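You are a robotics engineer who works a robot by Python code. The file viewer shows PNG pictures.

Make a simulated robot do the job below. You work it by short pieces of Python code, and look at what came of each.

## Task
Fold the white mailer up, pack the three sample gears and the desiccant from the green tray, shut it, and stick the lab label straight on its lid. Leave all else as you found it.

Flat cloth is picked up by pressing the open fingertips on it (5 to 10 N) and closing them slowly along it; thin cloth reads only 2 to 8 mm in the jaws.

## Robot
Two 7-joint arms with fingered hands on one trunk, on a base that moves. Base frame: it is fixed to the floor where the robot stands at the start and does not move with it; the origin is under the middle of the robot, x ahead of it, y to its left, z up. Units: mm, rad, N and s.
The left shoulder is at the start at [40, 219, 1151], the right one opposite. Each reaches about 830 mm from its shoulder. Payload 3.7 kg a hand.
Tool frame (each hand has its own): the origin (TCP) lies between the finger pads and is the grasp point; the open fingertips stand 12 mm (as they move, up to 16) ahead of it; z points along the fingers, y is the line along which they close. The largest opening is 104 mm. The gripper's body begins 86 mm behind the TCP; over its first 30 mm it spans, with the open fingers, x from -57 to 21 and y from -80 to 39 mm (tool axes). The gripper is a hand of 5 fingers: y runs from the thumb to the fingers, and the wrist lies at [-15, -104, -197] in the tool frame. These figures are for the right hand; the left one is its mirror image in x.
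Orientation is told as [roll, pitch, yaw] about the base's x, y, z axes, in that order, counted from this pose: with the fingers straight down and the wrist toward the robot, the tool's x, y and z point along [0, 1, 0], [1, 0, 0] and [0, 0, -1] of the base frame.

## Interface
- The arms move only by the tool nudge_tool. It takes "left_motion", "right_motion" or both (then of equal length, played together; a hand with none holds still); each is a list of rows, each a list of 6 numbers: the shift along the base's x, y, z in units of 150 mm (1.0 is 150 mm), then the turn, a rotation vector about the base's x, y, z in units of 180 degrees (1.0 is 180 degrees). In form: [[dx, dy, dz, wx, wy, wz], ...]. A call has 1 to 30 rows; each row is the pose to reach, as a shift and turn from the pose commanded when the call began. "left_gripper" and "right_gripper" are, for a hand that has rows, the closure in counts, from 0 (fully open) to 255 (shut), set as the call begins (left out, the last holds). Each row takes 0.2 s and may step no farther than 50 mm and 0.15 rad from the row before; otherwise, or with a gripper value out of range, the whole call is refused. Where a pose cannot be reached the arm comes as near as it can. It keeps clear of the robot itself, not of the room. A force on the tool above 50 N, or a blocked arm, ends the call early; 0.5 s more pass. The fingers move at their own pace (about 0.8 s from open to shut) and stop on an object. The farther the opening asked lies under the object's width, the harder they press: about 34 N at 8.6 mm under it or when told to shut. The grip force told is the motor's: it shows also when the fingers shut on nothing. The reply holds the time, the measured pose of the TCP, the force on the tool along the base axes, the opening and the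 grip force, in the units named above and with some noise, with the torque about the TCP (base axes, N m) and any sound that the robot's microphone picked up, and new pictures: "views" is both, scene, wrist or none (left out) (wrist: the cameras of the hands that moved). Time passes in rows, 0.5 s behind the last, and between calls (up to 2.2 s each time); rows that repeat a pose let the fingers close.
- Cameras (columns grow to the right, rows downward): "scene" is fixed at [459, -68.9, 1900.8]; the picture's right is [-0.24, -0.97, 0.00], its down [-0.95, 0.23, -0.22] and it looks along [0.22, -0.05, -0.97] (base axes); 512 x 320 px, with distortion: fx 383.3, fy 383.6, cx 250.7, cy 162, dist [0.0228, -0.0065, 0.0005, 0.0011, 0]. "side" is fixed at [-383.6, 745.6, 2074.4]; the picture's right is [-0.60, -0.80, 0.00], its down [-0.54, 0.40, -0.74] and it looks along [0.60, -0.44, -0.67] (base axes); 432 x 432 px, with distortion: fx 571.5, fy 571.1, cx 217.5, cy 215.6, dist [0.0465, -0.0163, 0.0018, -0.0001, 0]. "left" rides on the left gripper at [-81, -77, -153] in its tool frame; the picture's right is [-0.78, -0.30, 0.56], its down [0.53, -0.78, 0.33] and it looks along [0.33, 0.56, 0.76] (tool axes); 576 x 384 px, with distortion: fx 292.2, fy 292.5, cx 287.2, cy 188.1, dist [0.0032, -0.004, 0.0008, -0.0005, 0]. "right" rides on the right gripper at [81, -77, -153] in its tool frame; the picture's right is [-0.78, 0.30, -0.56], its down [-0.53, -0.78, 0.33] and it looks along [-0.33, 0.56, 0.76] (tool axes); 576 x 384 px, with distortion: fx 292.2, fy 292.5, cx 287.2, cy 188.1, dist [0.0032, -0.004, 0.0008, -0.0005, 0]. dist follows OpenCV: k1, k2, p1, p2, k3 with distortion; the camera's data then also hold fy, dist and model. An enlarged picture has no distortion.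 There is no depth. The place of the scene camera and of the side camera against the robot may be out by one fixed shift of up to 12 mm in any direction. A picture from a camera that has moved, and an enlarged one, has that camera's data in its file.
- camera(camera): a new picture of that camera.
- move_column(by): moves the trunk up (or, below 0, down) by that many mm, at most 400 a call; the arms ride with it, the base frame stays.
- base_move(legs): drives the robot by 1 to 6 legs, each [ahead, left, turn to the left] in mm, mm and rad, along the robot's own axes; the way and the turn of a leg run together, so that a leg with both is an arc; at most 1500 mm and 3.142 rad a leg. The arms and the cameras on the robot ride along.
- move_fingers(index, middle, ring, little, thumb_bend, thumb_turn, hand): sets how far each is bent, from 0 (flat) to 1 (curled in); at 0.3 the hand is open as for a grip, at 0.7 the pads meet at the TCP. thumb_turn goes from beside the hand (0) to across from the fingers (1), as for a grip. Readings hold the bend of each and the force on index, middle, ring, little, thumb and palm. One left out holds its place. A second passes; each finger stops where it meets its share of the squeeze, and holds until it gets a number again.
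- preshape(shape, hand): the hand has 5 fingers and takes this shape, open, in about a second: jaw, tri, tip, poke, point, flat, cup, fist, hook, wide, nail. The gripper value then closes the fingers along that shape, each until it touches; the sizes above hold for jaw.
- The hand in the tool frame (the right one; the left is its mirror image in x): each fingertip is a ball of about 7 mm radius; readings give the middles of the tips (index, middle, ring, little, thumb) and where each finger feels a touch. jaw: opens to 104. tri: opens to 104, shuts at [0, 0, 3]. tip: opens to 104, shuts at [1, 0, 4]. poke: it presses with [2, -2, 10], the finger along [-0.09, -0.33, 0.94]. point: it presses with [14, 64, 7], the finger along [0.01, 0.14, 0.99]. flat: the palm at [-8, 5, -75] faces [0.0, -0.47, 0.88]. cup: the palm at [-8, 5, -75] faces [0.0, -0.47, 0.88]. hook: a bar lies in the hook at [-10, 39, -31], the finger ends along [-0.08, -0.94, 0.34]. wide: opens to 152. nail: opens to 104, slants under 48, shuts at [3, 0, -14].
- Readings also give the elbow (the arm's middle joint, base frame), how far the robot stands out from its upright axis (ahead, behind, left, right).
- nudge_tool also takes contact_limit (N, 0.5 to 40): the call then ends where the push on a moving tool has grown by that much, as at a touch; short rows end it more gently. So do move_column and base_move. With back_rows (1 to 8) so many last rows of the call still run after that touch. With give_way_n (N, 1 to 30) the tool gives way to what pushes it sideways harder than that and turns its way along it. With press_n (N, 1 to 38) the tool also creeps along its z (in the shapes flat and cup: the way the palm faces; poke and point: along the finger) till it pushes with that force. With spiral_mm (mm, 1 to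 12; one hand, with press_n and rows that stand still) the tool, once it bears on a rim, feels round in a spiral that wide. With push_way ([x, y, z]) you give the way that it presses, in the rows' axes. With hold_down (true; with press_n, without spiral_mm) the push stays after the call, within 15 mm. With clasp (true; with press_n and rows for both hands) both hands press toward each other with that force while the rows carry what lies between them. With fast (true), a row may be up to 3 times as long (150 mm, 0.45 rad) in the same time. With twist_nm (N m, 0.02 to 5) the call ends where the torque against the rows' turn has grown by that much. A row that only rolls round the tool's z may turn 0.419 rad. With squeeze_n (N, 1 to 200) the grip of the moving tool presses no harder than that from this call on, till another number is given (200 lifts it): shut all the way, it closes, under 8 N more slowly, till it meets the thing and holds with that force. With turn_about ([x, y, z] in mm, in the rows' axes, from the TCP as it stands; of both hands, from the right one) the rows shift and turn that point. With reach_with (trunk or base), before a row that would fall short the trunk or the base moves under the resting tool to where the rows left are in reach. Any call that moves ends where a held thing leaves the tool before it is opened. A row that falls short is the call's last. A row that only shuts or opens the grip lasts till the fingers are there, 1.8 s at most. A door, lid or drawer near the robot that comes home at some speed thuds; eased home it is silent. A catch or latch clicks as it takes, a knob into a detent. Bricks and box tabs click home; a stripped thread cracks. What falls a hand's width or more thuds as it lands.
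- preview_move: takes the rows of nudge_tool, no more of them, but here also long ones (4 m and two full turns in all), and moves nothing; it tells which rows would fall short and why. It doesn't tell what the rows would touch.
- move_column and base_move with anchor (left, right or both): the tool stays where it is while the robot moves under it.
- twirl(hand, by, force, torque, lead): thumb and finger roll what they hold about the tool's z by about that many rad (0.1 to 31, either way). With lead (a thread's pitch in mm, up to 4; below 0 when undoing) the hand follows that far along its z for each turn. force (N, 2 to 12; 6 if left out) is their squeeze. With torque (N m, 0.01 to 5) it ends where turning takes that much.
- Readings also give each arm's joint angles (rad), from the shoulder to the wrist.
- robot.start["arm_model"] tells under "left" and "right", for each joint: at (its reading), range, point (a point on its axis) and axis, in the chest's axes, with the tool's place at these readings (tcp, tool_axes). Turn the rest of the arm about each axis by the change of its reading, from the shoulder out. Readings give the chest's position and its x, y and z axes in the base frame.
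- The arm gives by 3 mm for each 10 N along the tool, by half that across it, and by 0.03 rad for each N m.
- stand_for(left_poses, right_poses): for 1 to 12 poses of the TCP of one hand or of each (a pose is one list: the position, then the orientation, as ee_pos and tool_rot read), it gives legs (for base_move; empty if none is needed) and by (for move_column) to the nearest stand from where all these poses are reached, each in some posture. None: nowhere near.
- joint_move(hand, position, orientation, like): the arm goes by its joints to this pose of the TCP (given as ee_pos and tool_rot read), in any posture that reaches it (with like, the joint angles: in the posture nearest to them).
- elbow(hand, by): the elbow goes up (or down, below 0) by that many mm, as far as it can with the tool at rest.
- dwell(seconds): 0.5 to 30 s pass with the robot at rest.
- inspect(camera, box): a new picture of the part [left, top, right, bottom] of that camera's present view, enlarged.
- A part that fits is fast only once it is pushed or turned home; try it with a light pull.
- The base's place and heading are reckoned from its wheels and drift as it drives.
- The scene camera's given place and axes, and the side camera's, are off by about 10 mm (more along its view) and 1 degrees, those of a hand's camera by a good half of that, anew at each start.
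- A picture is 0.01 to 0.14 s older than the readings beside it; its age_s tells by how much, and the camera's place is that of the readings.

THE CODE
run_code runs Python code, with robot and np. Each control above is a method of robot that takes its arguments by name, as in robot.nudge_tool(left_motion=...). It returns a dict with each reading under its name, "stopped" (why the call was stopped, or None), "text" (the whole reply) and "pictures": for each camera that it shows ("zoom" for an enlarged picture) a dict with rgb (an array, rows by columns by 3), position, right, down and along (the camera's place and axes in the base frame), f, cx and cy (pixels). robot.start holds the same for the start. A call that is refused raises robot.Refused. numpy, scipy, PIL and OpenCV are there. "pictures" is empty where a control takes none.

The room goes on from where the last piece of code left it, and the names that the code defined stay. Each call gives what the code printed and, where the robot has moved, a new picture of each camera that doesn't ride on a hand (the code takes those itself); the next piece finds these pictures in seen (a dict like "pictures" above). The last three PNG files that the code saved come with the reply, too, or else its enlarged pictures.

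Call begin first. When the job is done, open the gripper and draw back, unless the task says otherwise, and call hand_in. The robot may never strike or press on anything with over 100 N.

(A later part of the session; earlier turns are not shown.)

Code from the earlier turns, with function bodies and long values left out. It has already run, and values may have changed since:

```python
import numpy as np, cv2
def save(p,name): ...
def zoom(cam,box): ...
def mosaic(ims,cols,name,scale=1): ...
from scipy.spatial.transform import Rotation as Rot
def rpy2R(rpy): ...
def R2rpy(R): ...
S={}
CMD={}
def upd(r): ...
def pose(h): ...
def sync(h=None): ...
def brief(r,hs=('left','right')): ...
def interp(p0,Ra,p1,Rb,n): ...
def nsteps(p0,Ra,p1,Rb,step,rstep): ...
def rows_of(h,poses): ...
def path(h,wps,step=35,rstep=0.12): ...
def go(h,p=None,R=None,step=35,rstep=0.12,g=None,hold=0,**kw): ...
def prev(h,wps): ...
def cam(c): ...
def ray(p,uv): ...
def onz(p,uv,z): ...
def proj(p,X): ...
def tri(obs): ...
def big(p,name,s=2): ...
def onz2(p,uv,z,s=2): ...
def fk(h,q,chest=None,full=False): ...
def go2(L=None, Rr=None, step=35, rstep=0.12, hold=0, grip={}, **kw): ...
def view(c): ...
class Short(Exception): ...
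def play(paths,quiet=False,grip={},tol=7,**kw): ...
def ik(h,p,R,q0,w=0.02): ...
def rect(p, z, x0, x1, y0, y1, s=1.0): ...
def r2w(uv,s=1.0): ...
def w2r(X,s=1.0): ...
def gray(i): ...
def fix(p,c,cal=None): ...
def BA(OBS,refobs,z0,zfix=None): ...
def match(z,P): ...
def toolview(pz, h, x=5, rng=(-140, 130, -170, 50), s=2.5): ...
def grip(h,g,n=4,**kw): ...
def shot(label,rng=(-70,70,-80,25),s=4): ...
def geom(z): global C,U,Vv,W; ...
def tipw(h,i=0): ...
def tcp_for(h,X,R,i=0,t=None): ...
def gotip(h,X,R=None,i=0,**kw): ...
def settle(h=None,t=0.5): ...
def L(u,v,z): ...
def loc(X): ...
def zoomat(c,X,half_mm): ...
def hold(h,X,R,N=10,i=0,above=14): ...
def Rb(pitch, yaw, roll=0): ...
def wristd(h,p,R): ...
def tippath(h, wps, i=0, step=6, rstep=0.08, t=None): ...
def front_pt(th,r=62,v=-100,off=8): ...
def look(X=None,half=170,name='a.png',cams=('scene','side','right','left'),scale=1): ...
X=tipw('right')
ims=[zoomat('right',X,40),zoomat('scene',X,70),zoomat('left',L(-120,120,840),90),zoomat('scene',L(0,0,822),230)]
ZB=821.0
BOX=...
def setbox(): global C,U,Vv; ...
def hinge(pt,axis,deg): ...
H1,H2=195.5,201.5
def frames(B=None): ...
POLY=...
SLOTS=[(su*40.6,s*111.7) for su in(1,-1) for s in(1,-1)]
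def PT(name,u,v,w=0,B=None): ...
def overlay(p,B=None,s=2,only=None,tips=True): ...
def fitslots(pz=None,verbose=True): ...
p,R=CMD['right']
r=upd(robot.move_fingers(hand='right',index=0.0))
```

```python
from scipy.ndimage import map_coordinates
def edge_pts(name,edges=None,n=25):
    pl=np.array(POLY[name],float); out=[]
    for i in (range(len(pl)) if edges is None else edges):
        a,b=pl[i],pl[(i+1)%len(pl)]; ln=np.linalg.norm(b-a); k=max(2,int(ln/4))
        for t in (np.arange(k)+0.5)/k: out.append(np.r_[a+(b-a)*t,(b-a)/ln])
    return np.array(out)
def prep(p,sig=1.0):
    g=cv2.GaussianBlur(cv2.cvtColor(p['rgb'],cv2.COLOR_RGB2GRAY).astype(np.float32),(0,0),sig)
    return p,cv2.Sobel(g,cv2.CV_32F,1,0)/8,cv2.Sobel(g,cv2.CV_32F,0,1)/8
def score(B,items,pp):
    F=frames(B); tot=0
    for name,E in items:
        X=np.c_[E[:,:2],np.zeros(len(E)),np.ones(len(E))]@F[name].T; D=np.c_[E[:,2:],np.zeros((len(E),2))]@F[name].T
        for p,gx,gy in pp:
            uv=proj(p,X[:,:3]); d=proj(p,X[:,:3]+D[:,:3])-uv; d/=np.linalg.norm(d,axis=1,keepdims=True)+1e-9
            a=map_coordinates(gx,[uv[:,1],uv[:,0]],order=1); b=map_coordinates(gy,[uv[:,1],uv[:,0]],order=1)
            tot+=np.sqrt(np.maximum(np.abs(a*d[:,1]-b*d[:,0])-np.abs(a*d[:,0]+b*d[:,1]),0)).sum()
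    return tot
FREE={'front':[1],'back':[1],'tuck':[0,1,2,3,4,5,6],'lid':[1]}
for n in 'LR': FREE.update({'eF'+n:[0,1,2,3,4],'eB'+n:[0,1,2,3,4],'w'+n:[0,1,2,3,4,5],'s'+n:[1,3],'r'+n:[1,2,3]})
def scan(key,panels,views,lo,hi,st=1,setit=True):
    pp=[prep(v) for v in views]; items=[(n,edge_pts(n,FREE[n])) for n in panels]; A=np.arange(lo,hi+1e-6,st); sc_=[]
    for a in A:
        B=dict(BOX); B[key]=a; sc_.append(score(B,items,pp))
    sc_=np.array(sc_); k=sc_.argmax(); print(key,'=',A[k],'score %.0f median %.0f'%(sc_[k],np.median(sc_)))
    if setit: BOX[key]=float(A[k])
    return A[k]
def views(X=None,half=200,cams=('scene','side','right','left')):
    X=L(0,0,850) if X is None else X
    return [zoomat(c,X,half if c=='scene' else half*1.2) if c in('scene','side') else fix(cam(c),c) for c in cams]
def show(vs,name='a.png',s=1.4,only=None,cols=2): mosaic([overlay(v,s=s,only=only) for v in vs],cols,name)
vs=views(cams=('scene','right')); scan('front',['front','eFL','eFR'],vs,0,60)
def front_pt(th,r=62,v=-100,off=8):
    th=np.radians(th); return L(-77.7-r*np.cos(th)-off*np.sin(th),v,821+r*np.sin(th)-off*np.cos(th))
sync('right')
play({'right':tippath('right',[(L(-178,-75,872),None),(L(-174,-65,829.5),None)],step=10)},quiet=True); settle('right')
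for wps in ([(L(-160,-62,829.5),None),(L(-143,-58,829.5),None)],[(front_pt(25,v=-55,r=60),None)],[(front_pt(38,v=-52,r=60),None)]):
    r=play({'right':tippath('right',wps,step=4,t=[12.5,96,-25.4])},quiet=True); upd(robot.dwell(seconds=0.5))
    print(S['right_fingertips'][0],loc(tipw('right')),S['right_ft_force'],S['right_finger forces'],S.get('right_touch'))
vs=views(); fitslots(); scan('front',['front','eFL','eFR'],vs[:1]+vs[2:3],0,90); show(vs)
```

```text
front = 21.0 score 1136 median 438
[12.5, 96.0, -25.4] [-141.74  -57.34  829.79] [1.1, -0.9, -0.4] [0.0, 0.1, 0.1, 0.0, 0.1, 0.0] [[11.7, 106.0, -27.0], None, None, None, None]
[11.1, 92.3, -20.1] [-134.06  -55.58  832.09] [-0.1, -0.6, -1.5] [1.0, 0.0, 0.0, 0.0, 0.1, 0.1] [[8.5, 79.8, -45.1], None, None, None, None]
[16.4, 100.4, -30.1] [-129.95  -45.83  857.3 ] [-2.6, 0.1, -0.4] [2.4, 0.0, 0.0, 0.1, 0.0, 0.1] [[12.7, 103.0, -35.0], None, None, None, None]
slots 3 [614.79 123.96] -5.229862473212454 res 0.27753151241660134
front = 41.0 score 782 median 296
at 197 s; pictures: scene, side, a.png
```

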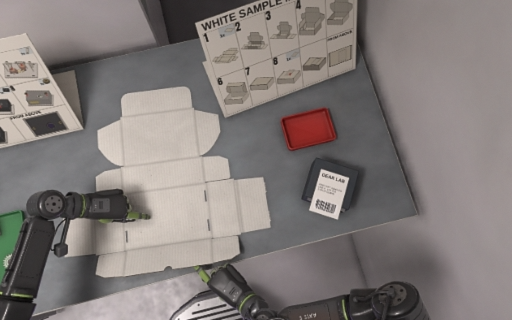

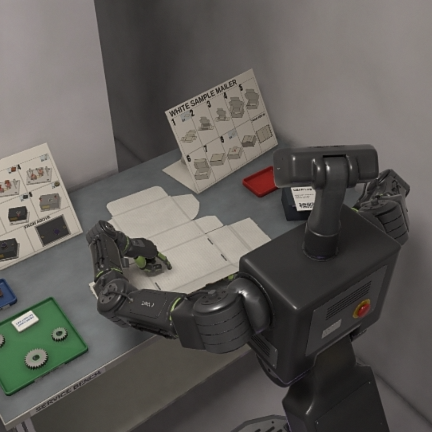

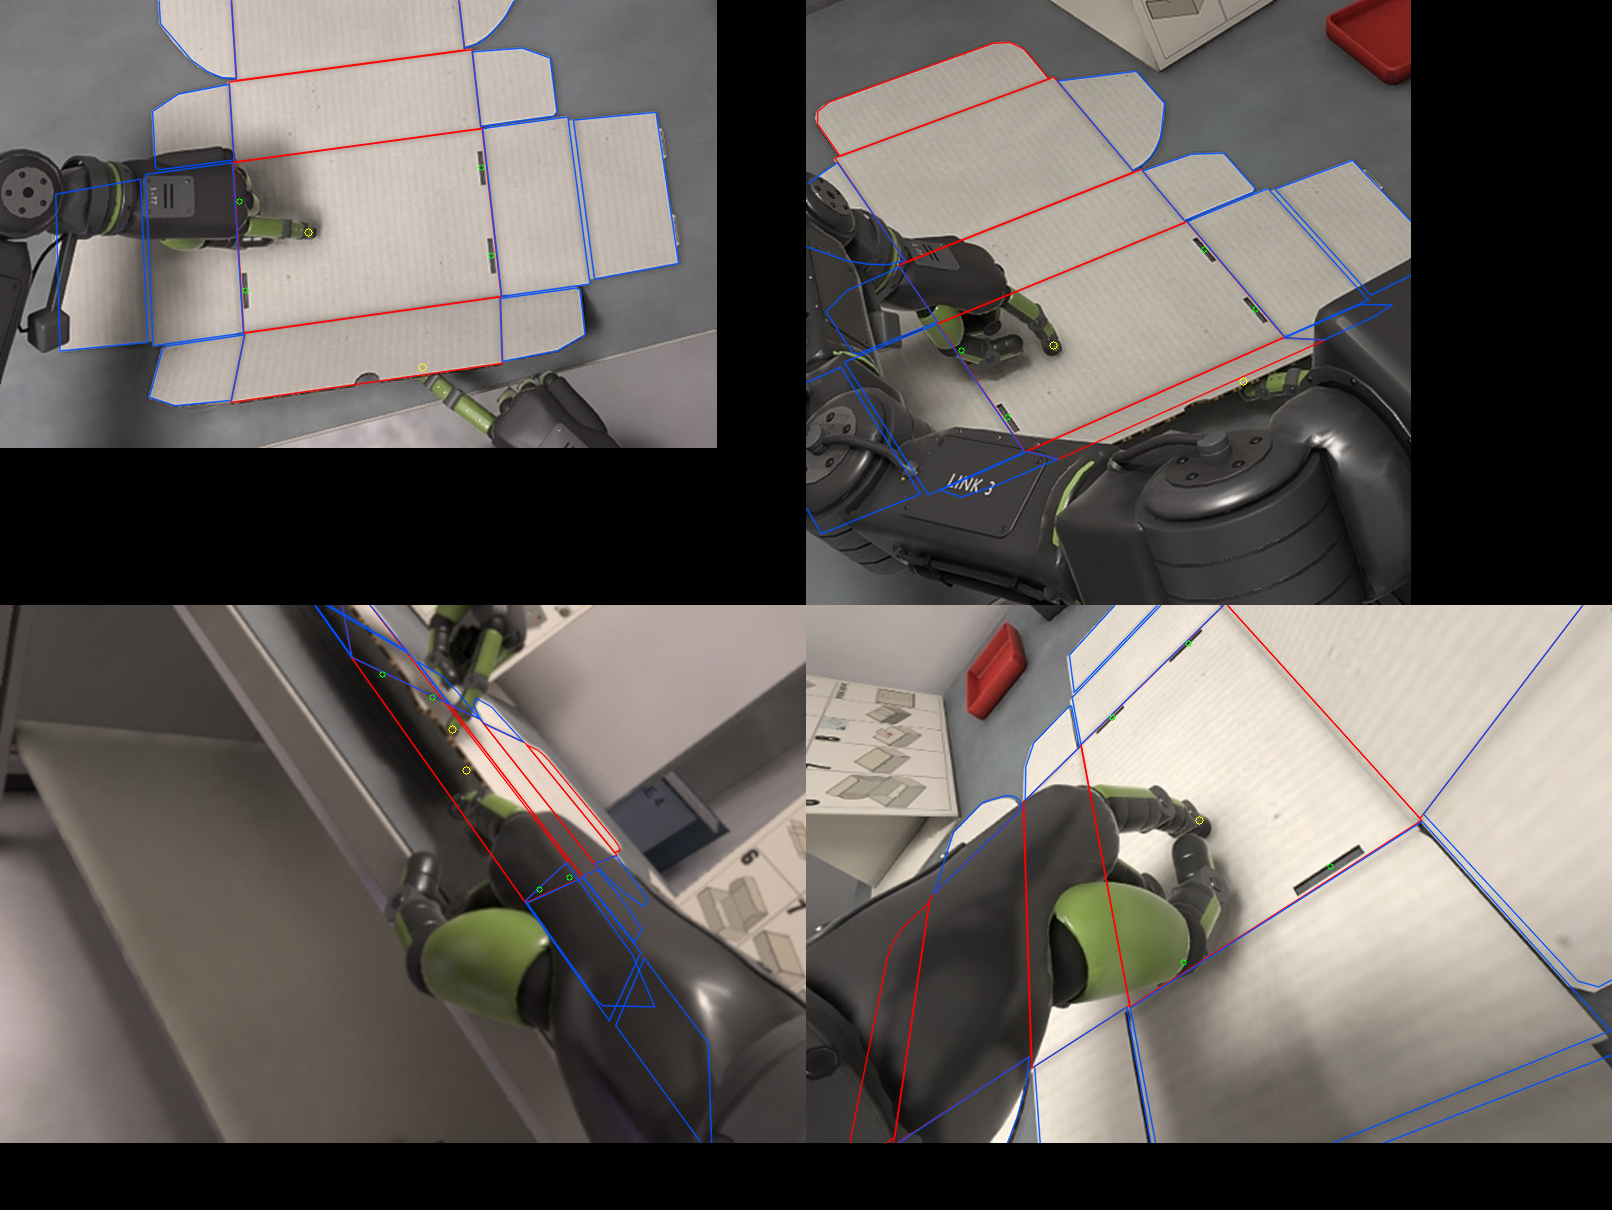

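```python
ims=[]
for i in range(4):
    r=upd(robot.dwell(seconds=0.5)); print(S['right_fingertips'][0],S['right_bend'],loc(tipw('right')),S['right_ft_force'],S['right_finger forces'],r.get('right_touch'))
    ims.append(zoomat('right',tipw('right'),60))
show(ims,s=1.2,only=['front'])
```

```text
[23.0, 92.6, -20.0] [0.01, 1.0, 1.0, 1.0, 0.99, 0.88] [-135.54  -44.12  844.91] [-1.0, 0.1, -1.9] [1.8, 0.0, 0.0, 0.1, 0.0, 0.1] [[19.2, 94.9, -26.9], None, None, None, None]
[7.1, 98.0, -25.5] [0.0, 1.0, 1.0, 1.0, 0.99, 0.88] [-125.72  -51.62  851.81] [-2.2, 1.5, -3.3] [4.0, 0.1, 0.0, 0.0, 0.0, 0.0] [[3.3, 105.7, -25.6], None, None, None, None]
[23.7, 98.9, -29.7] [0.0, 1.0, 1.0, 1.0, 0.99, 0.88] [-135.37  -42.08  856.12] [-0.8, 0.1, -2.7] [2.4, 0.0, 0.1, 0.0, 0.0, 0.0] [[22.0, 103.2, -35.0], None, None, None, None]
[11.4, 102.6, -33.4] [0.0, 1.0, 1.0, 1.0, 0.99, 0.88] [-127.39  -46.98  859.95] [-3.9, 0.9, -2.1] [4.1, 0.1, 0.0, 0.0, 0.0, 0.0] [[7.9, 111.3, -33.3], None, None, None, None]
at 199 s; pictures: scene, side, a.png
```

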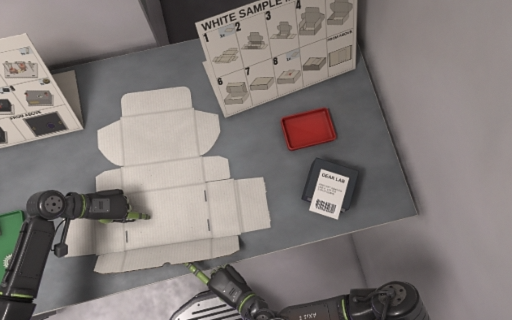

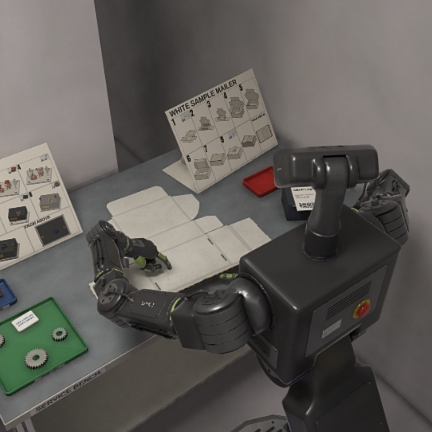

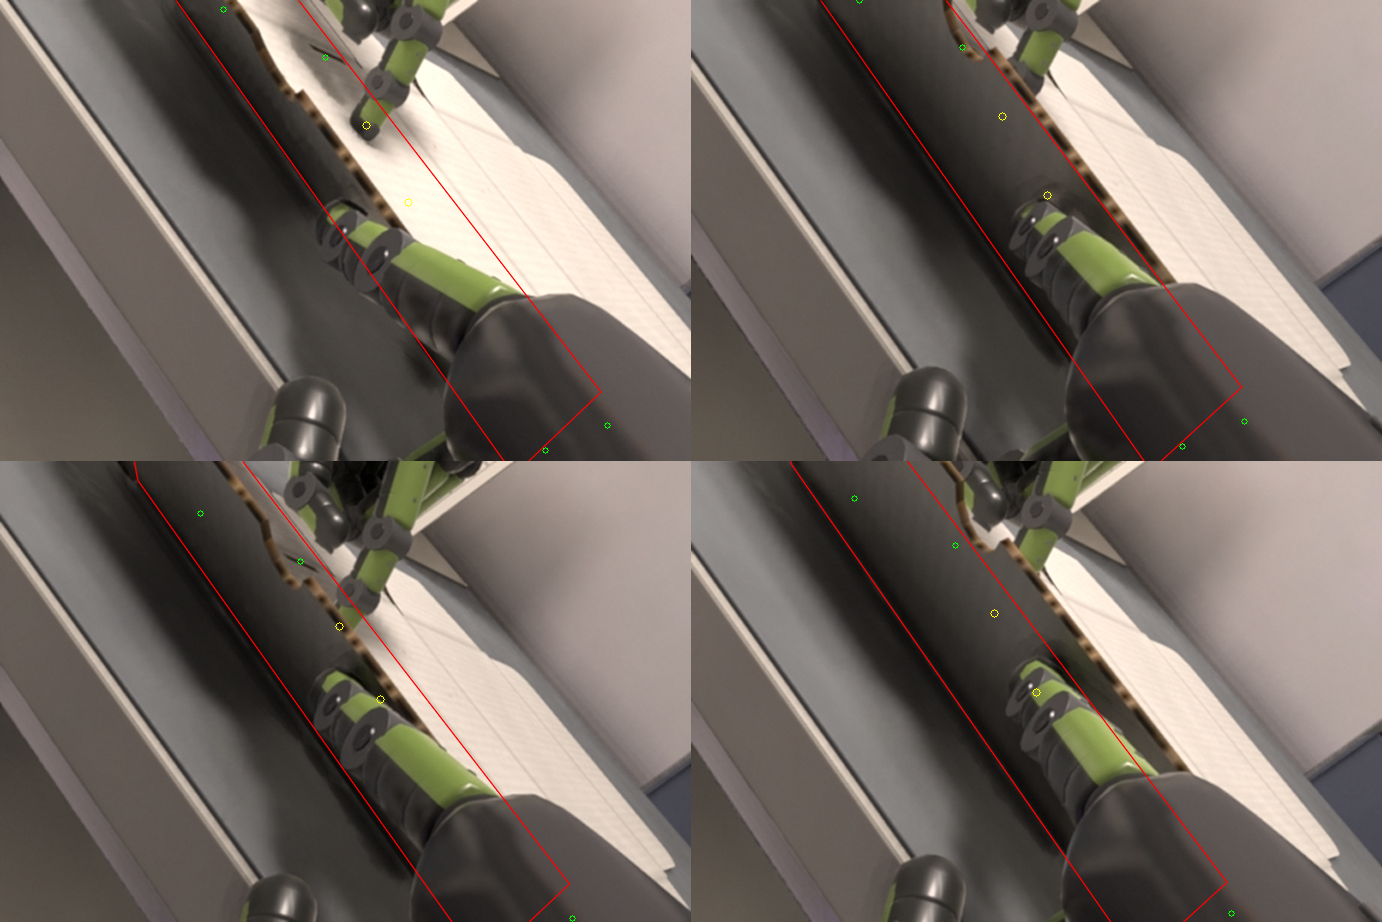

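```python
sync('right'); p,R=CMD['right']
go('right',p-U*45+[0,0,-5],step=10,quiet=True)
upd(robot.preshape(shape='point',hand='right')); settle('right',1.5); print(S['right_fingertips'])
vs=views(cams=('scene','right')); fitslots(); scan('front',['front','eFL','eFR'],vs,0,90); show(vs)
TP={'right':np.array([14,63.4,-0.2]),'left':np.array([-13.1,63.1,0.4])}
for pit,yw in [(-35,30),(-35,40),(-25,35),(-15,35),(0,35)]:
    R=Rb(pit,yw); print(pit,yw,[round(wristd('right',*tcp_for('right',front_pt(t,v=-45,r=58),R))) for t in (25,45,70,90,110,125)])
```

```text
[[14.1, 62.2, 0.0], [-9.0, -6.7, -57.8], [-25.1, -10.2, -63.5], [-36.5, -9.9, -67.1], [17.2, 30.3, -26.9]]
slots 3 [614.76 123.95] -5.2310079975108925 res 0.27238104049271783
front = 26.0 score 1097 median 389
-35 30 [349, 336, 330, 335, 346, 359]
-35 40 [357, 345, 341, 347, 360, 373]
-25 35 [321, 310, 308, 315, 329, 342]
-15 35 [301, 292, 293, 303, 318, 332]
0 35 [296, 292, 298, 310, 328, 342]
at 203 s; pictures: scene, side, a.png
```

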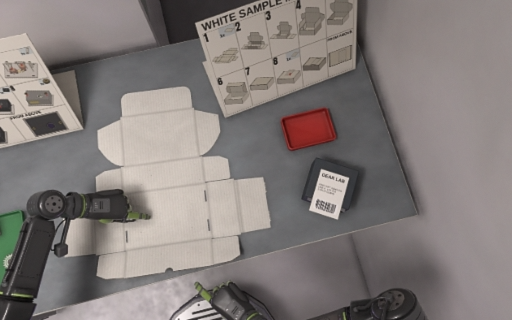

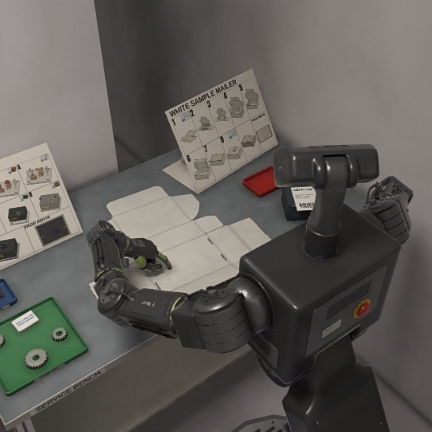

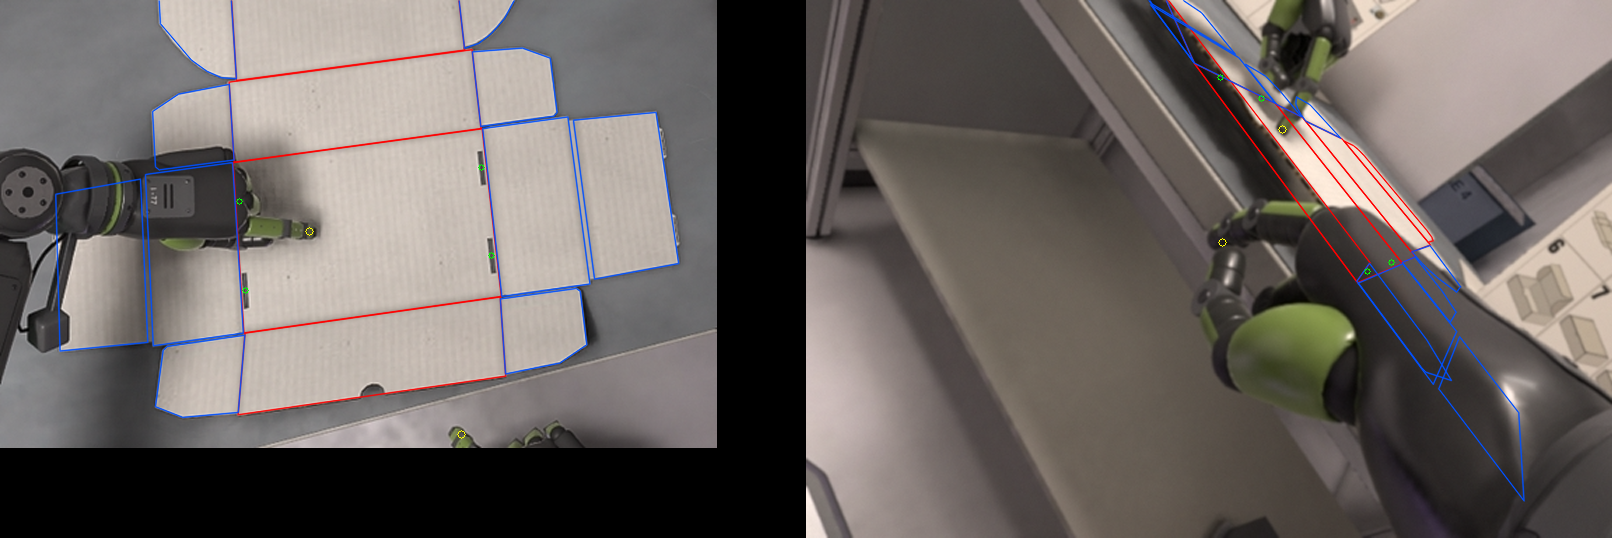

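```python
Rf=Rb(-38,25); t=TP['right']
wp=[(L(-185,-50,845),Rf),(L(-160,-48,840),Rf),(front_pt(26,v=-45,r=60),Rf)]
prev('right',[(np.array(X)-R@t,R) for X,R in wp])
play({'right':tippath('right',wp[:2],step=12,t=t)},quiet=True); settle('right')
for ths in ([26,35,45],[55,65,75],[85,95],[105,115]):
    wps=[(front_pt(a,v=-45,r=62),Rb(-38+max(0,a-60)*0.35,25)) for a in ths]
    r=play({'right':tippath('right',wps,step=4,t=t)},quiet=True)
    print(ths[-1],S['right_fingertips'][0],loc(tipw('right')),S['right_ft_force'],S['right_finger forces'],r.get('right_touch'),S['left_finger forces'])
vs=views(); fitslots(); scan('front',['front','eFL','eFR'],vs,60,140); show(vs)
```

```text
every row is in reach
right fingertips at the last pose, as now bent (base frame): [[476.0, 92.0, 838.0], [399.0, 40.0, 841.0], [399.0, 23.0, 843.0], [401.0, 11.0, 846.0], [436.0, 81.0, 840.0]]
45 [14.1, 62.2, 0.0] [-127.65  -44.56  855.83] [-0.8, -2.2, -2.0] [2.3, 0.0, 0.1, 0.0, 0.0, 0.0] [[12.5, 66.9, -17.5], None, None, None, None] [17.4, 0.1, 0.1, 0.0, 0.1, 0.1]
75 [13.1, 61.4, -0.6] [-105.46  -46.02  875.58] [-3.2, 0.4, -3.2] [4.7, 0.0, 0.0, 0.0, 0.0, 0.0] [[10.4, 67.0, 5.5], None, None, None, None] [17.7, 0.0, 0.1, 0.0, 0.1, 0.1]
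95 [13.8, 63.9, -0.9] [-81.41 -43.67 884.81] [-2.9, 0.8, -1.4] [3.2, 0.1, 0.1, 0.1, 0.0, 0.0] [[9.7, 70.6, 3.8], None, None, None, None] [17.5, 0.0, 0.0, 0.1, 0.1, 0.0]
115 [13.3, 63.0, -1.4] [-59.42 -45.39 881.99] [-3.0, 0.2, 0.3] [3.1, 0.1, 0.1, 0.1, 0.0, 0.0] [[11.6, 68.4, 4.5], None, None, None, None] [17.5, 0.0, 0.0, 0.1, 0.0, 0.1]
slots found 1
front = 117.0 score 1178 median 455
at 214 s; pictures: scene, side, a.png
```

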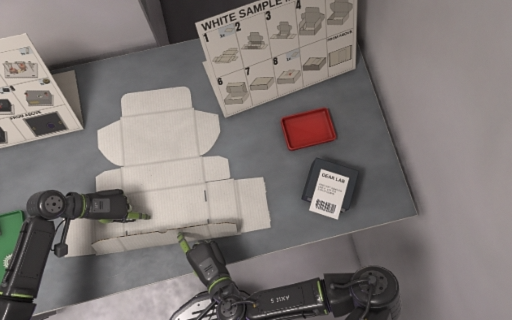

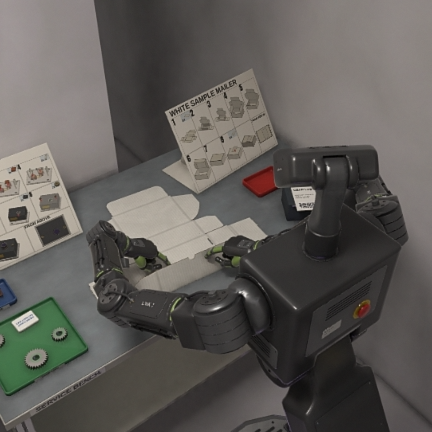

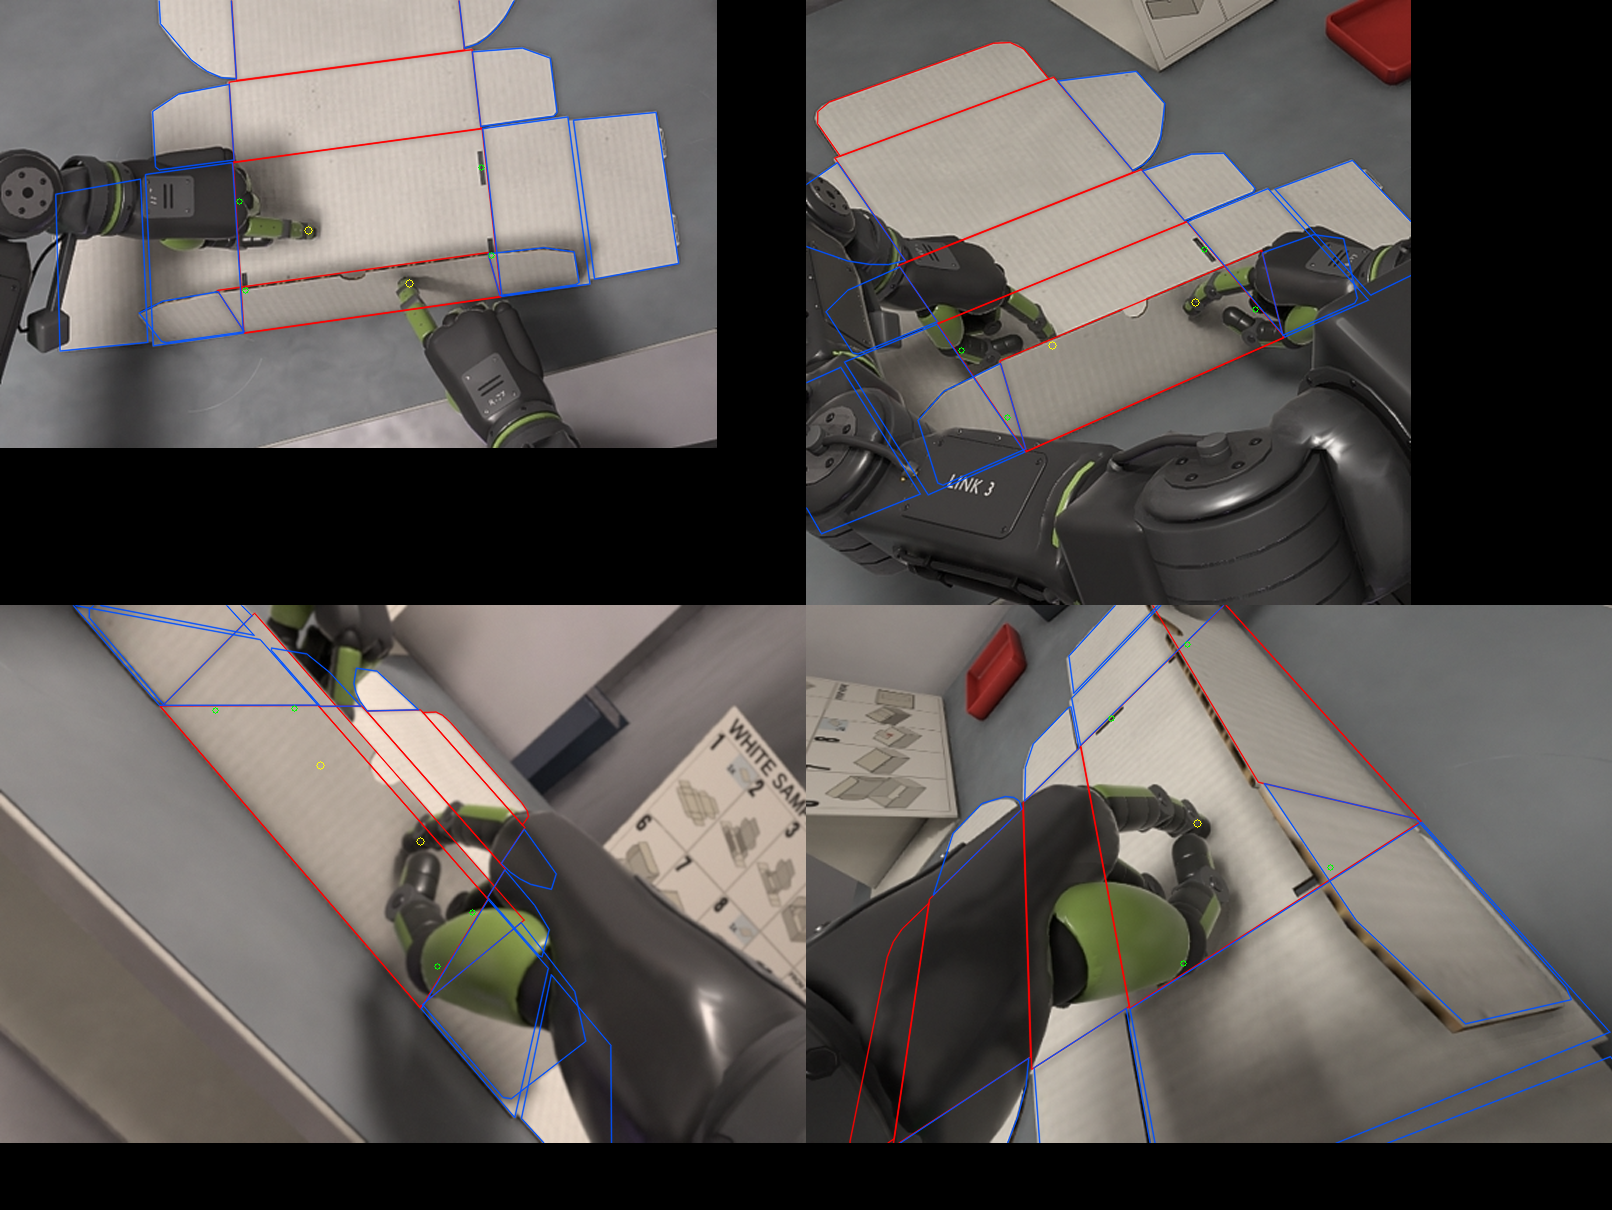

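```python
r=play({'right':tippath('right',[(front_pt(100,v=-45),None),(front_pt(85,v=-45),None),(L(-130,-50,890),None)],step=6,t=t)},quiet=True)
upd(robot.dwell(seconds=1)); vs=views(); scan('front',['front','eFL','eFR'],vs,60,140)
upd(robot.dwell(seconds=10)); vs=views(); scan('front',['front','eFL','eFR'],vs,60,140); show(vs)
```

```text
front = 76.0 score 1053 median 400
front = 76.0 score 1055 median 406
at 228 s; pictures: scene, side, a.png
```

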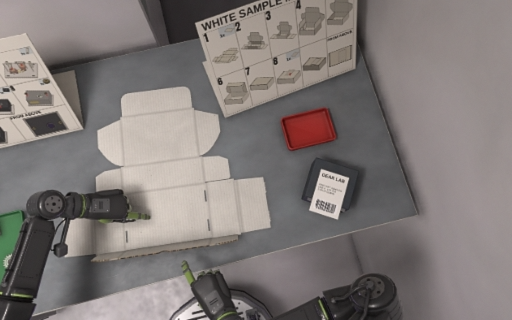

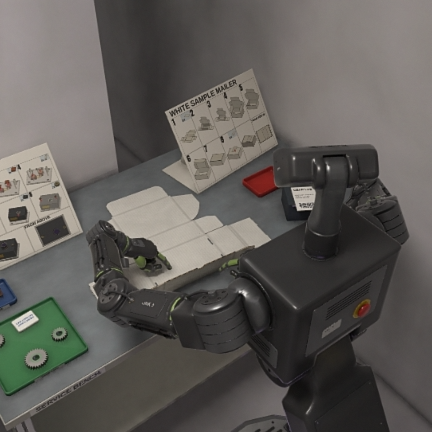

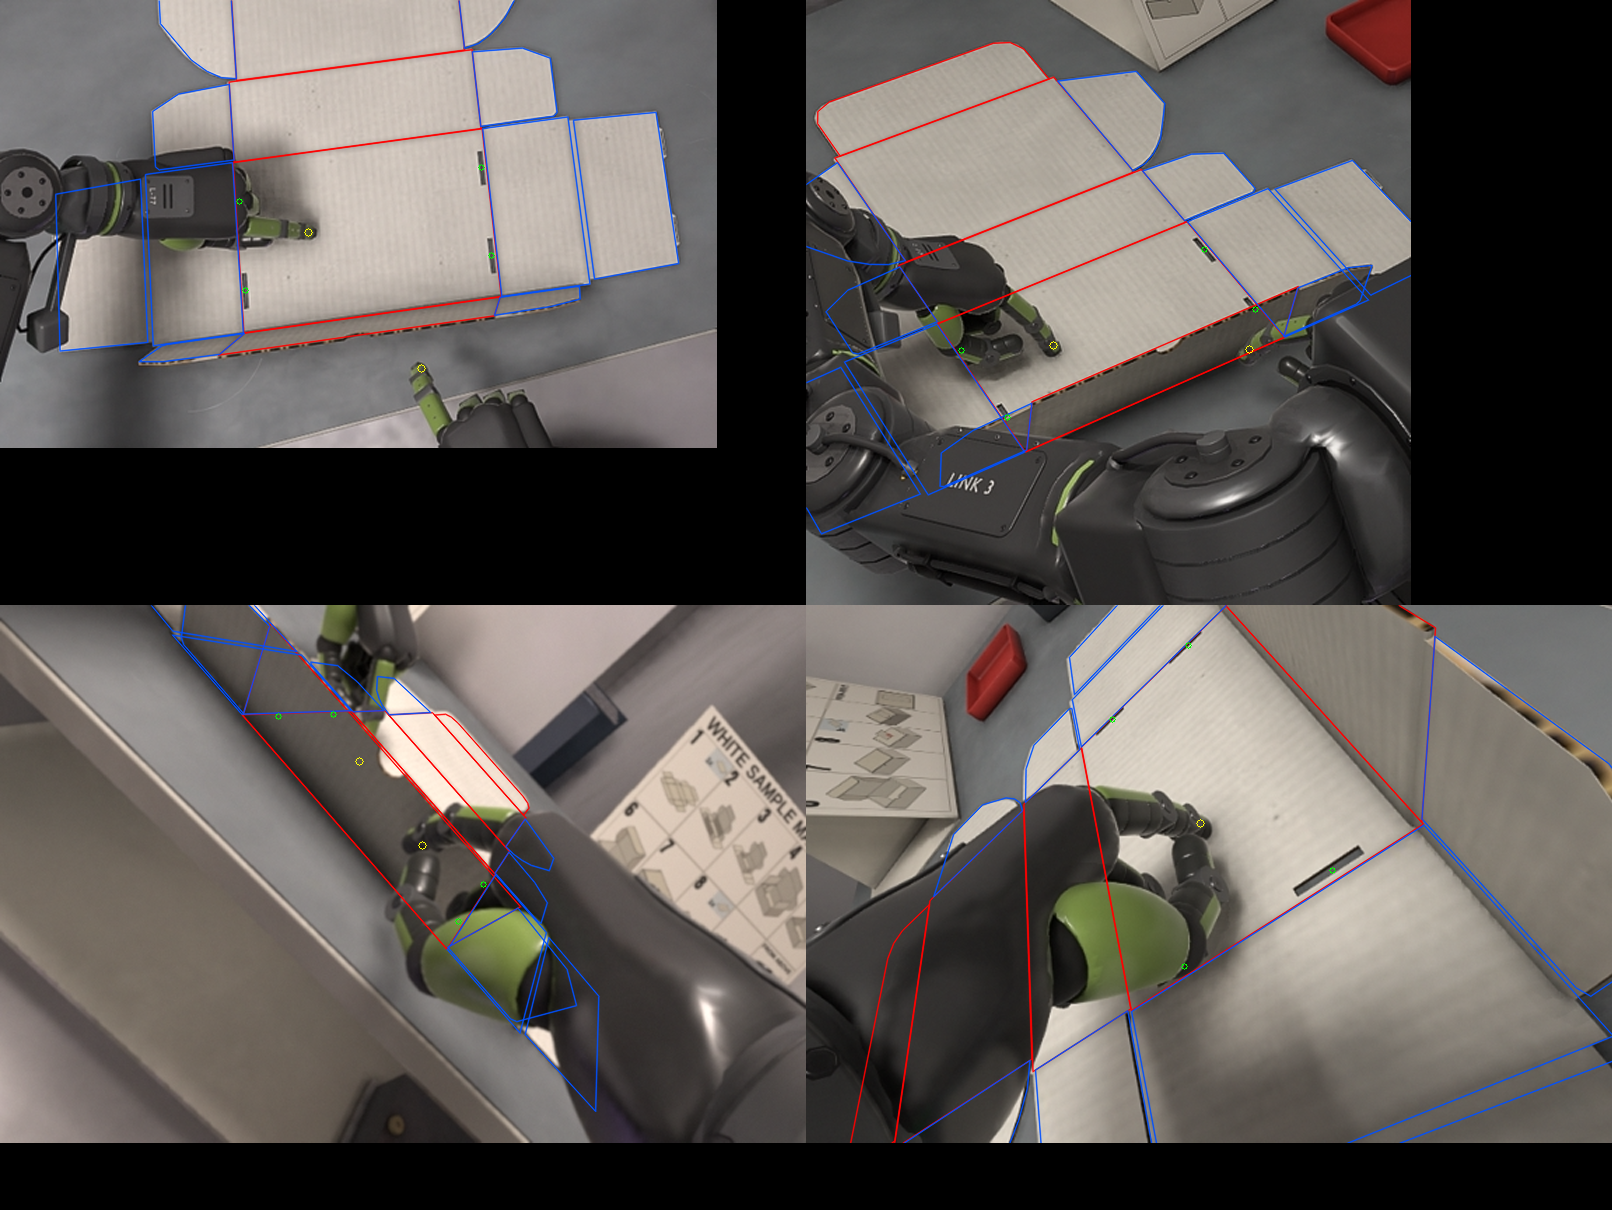

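```python
def release(h,dz=14):
    sync(h); go(h,pose(h)[0]+[0,0,dz],quiet=True,step=10)
release('left'); hold('left',L(28,40,0),Rb(0,-90),N=16)
fitslots()
def foldfront(top):
    wps=[(front_pt(a,v=-45,r=62),Rb(-20+max(0,a-110)*0.5,25)) for a in list(range(75,int(top),10))+[top]]
    r=play({'right':tippath('right',wps,step=6,t=t)},quiet=True)
    print(S['right_ft_force'],S['right_finger forces'],S['left_finger forces'],S['left_ft_force'])
    vs=views(); scan('front',['front','eFL','eFR'],vs,60,160)
    wps=[(front_pt(a,v=-45,r=62),Rb(-20+max(0,a-110)*0.5,25)) for a in [120,105,90,75]]
    r=play({'right':tippath('right',wps,step=8,t=t)},quiet=True)
    vs=views(); scan('front',['front','eFL','eFR'],vs,60,140); show(vs)
foldfront(135)
```

```text
!! left off by 8.7 mm 0.031 rad
t=229.0 stopped=None
 left p=[643.9, 234.1, 830.8] rpy=[0.001, -0.014, -1.704] F=[0.4, -2.4, 5.6] w=96.2 g=0.1 ff=[4.5, 0.1, 0.0, 0.0, 0.0, 0.0]
  | left_touch: [[-15.3, 59.8, 8.8], -, -, -, -]
  | left joints allow a turn about the tool's z of: [0.349, -3.665]
Traceback (most recent call last):
  File "code41", line 4, in <module>
    release('left'); hold('left',L(28,40,0),Rb(0,-90),N=16)
    ~~~~~~~^^^^^^^^
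  File "code41", line 3, in release
    sync(h); go(h,pose(h)[0]+[0,0,dz],quiet=True,step=10)
             ~~^^^^^^^^^^^^^^^^^^^^^^^^^^^^^^^^^^^^^^^^^^
  File "code4", line 59, in go
    return play({h:ps},grip=({h:g} if g is not None else {}),**kw)
  File "code10", line 21, in play
    brief(r,tuple(paths)); raise Short(r['stopped'])
                           ^^^^^^^^^^^^^^^^^^^^^^^^^
Short: None
at 229 s; pictures: scene, side
```

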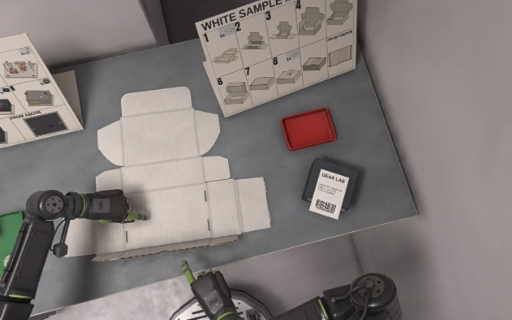

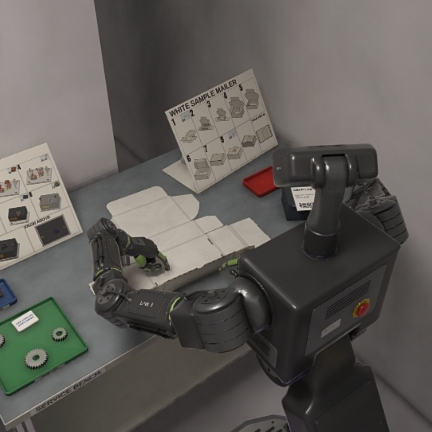

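```python
def release(h,dz=28):
    sync(h); go(h,pose(h)[0]+[0,0,dz],quiet=True,step=10,tol=25); settle(h)
release('left',15); hold('left',L(28,40,0),Rb(0,-90),N=16)
fitslots()
def foldfront(top):
    wps=[(front_pt(a,v=-45,r=62),Rb(-20+max(0,a-110)*0.5,25)) for a in list(range(75,int(top),10))+[top]]
    r=play({'right':tippath('right',wps,step=6,t=t)},quiet=True)
    print(S['right_ft_force'],S['right_finger forces'],S['left_finger forces'],S['left_ft_force'])
    vs=views(); scan('front',['front','eFL','eFR'],vs,60,160)
    wps=[(front_pt(a,v=-45,r=62),Rb(-20+max(0,a-110)*0.5,25)) for a in [120,105,90,75]]
    r=play({'right':tippath('right',wps,step=8,t=t)},quiet=True)
    vs=views(); scan('front',['front','eFL','eFR'],vs,60,140); show(vs)
foldfront(135)
```

```text
t=236.3 stopped=None
 left p=[664.6, 223.5, 824.5] rpy=[-0.002, -0.033, -1.663] F=[-0.1, 4.5, 15.7] w=0.0 g=0.1 ff=[15.2, 0.0, 0.0, 0.1, 0.0, 0.1]
  | left_mean force: [0.38, 3.78, 11.65]
  | left_still pressing with: 16
  | left_touch: [[-16.2, 67.4, 3.3], -, -, -, -]
  | right_mean force: [0.05, -0.04, -0.09]
  | left joints allow a turn about the tool's z of: [0.0, -3.316]
 hold at [ 26.69  39.8  825.74]
slots 3 [614.63 123.98] -5.152888689165127 res 0.29443093500191253
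[-5.0, 0.2, 1.1] [4.6, 0.1, 0.0, 0.0, 0.0, 0.1] [15.1, 0.0, 0.1, 0.1, 0.0, 0.0] [1.2, 3.2, 15.6]
front = 138.0 score 1014 median 441
front = 92.0 score 930 median 382
at 243 s; pictures: scene, side, a.png
```

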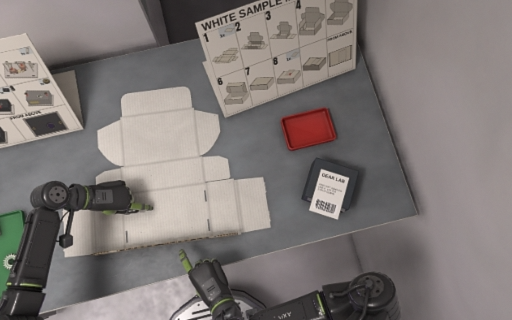

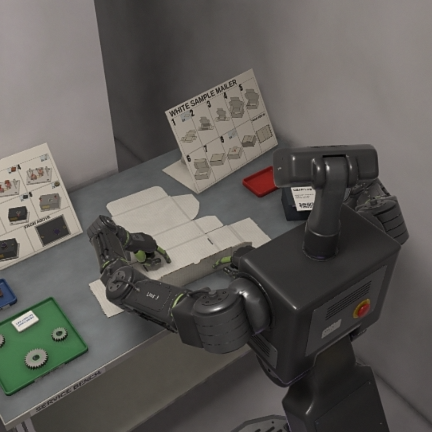

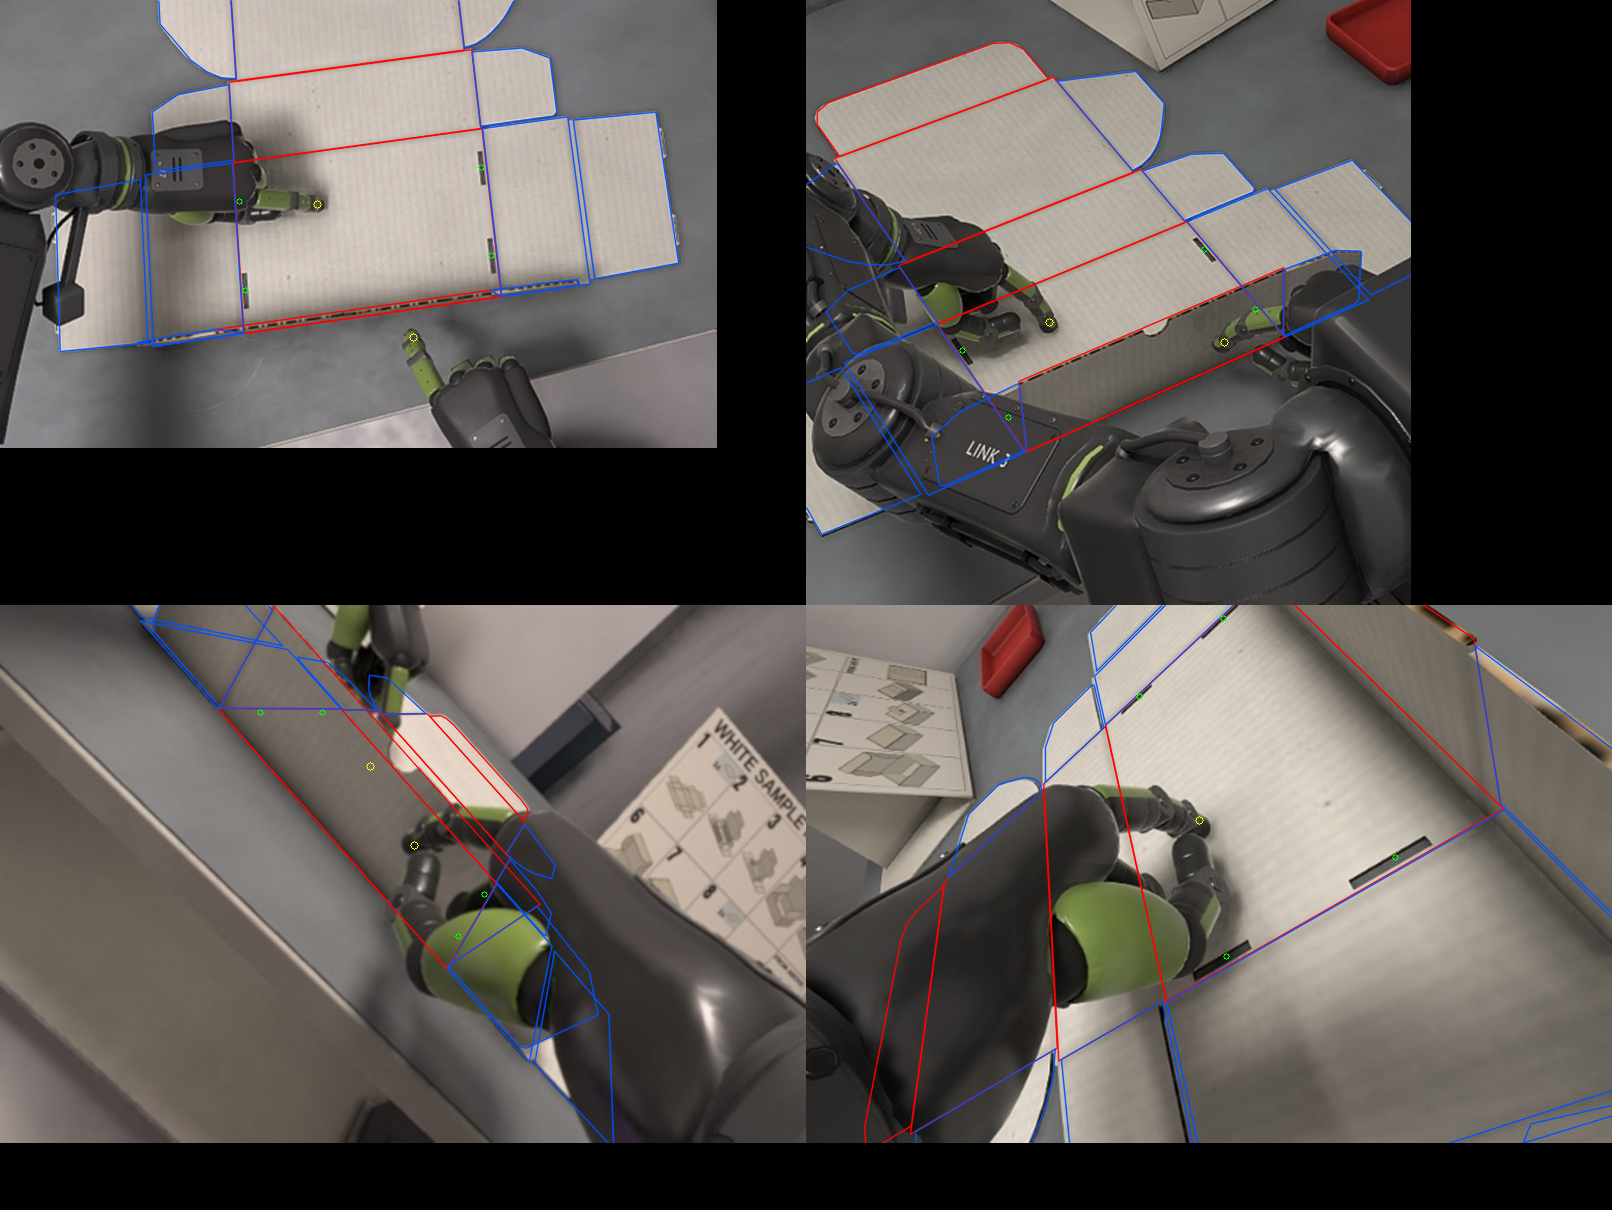

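```python
release('left')
play({'right':tippath('right',[(L(-125,-90,950),Rb(0,45)),(L(-60,-75,960),Rb(0,110))],step=30,rstep=0.12,t=TP['right'])},quiet=True)
play({'left':tippath('left',[(L(0,65,950),Rb(0,-100)),(L(-50,70,960),Rb(0,-110))],step=30,rstep=0.12,t=TP['left'])},quiet=True)
r=upd(robot.move_column(by=-50)); settle(); print(S['chest position'],loc(tipw('left')),loc(tipw('right')))
def both(Lw,Rw,step=8,rstep=0.08,**kw):
    P={'left':tippath('left',Lw,step=step,rstep=rstep,t=TP['left']),'right':tippath('right',Rw,step=step,rstep=rstep,t=TP['right'])}
    n=max(len(v) for v in P.values())
    for h in P: P[h]=P[h]+[P[h][-1]]*(n-len(P[h]))
    return play(P,**kw)
both([(L(-52,68,836),Rb(0,-110))],[(L(-52,-68,836),Rb(0,110))],step=15)
settle(); print(loc(tipw('left')),loc(tipw('right')))
vs=views(); show(vs)
```

```text
[94.9, 128.7, 1173.7] [-51.    67.78 909.06] [-60.52 -75.52 908.31]
t=253.1 stopped=None
 left p=[607.9, 250.1, 838.3] rpy=[0.0, -0.001, -2.013] F=[-0.6, 0.5, -0.7] w=0.1 g=0.1 ff=[0.0, 0.1, 0.0, 0.0, 0.1, 0.0]
 right p=[586.0, 3.3, 836.0] rpy=[-0.001, -0.006, 1.83] F=[-0.6, 0.0, -0.8] w=95.9 g=0.1 ff=[0.1, 0.0, 0.0, 0.1, 0.0, 0.0]
  | left joints allow a turn about the tool's z of: [1.396, -2.967]
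  | right joints allow a turn about the tool's z of: [0.698, -1.92]
[-52.87  69.52 837.46] [-52.01 -69.1  836.36]
at 254 s; pictures: scene, side, a.png
```

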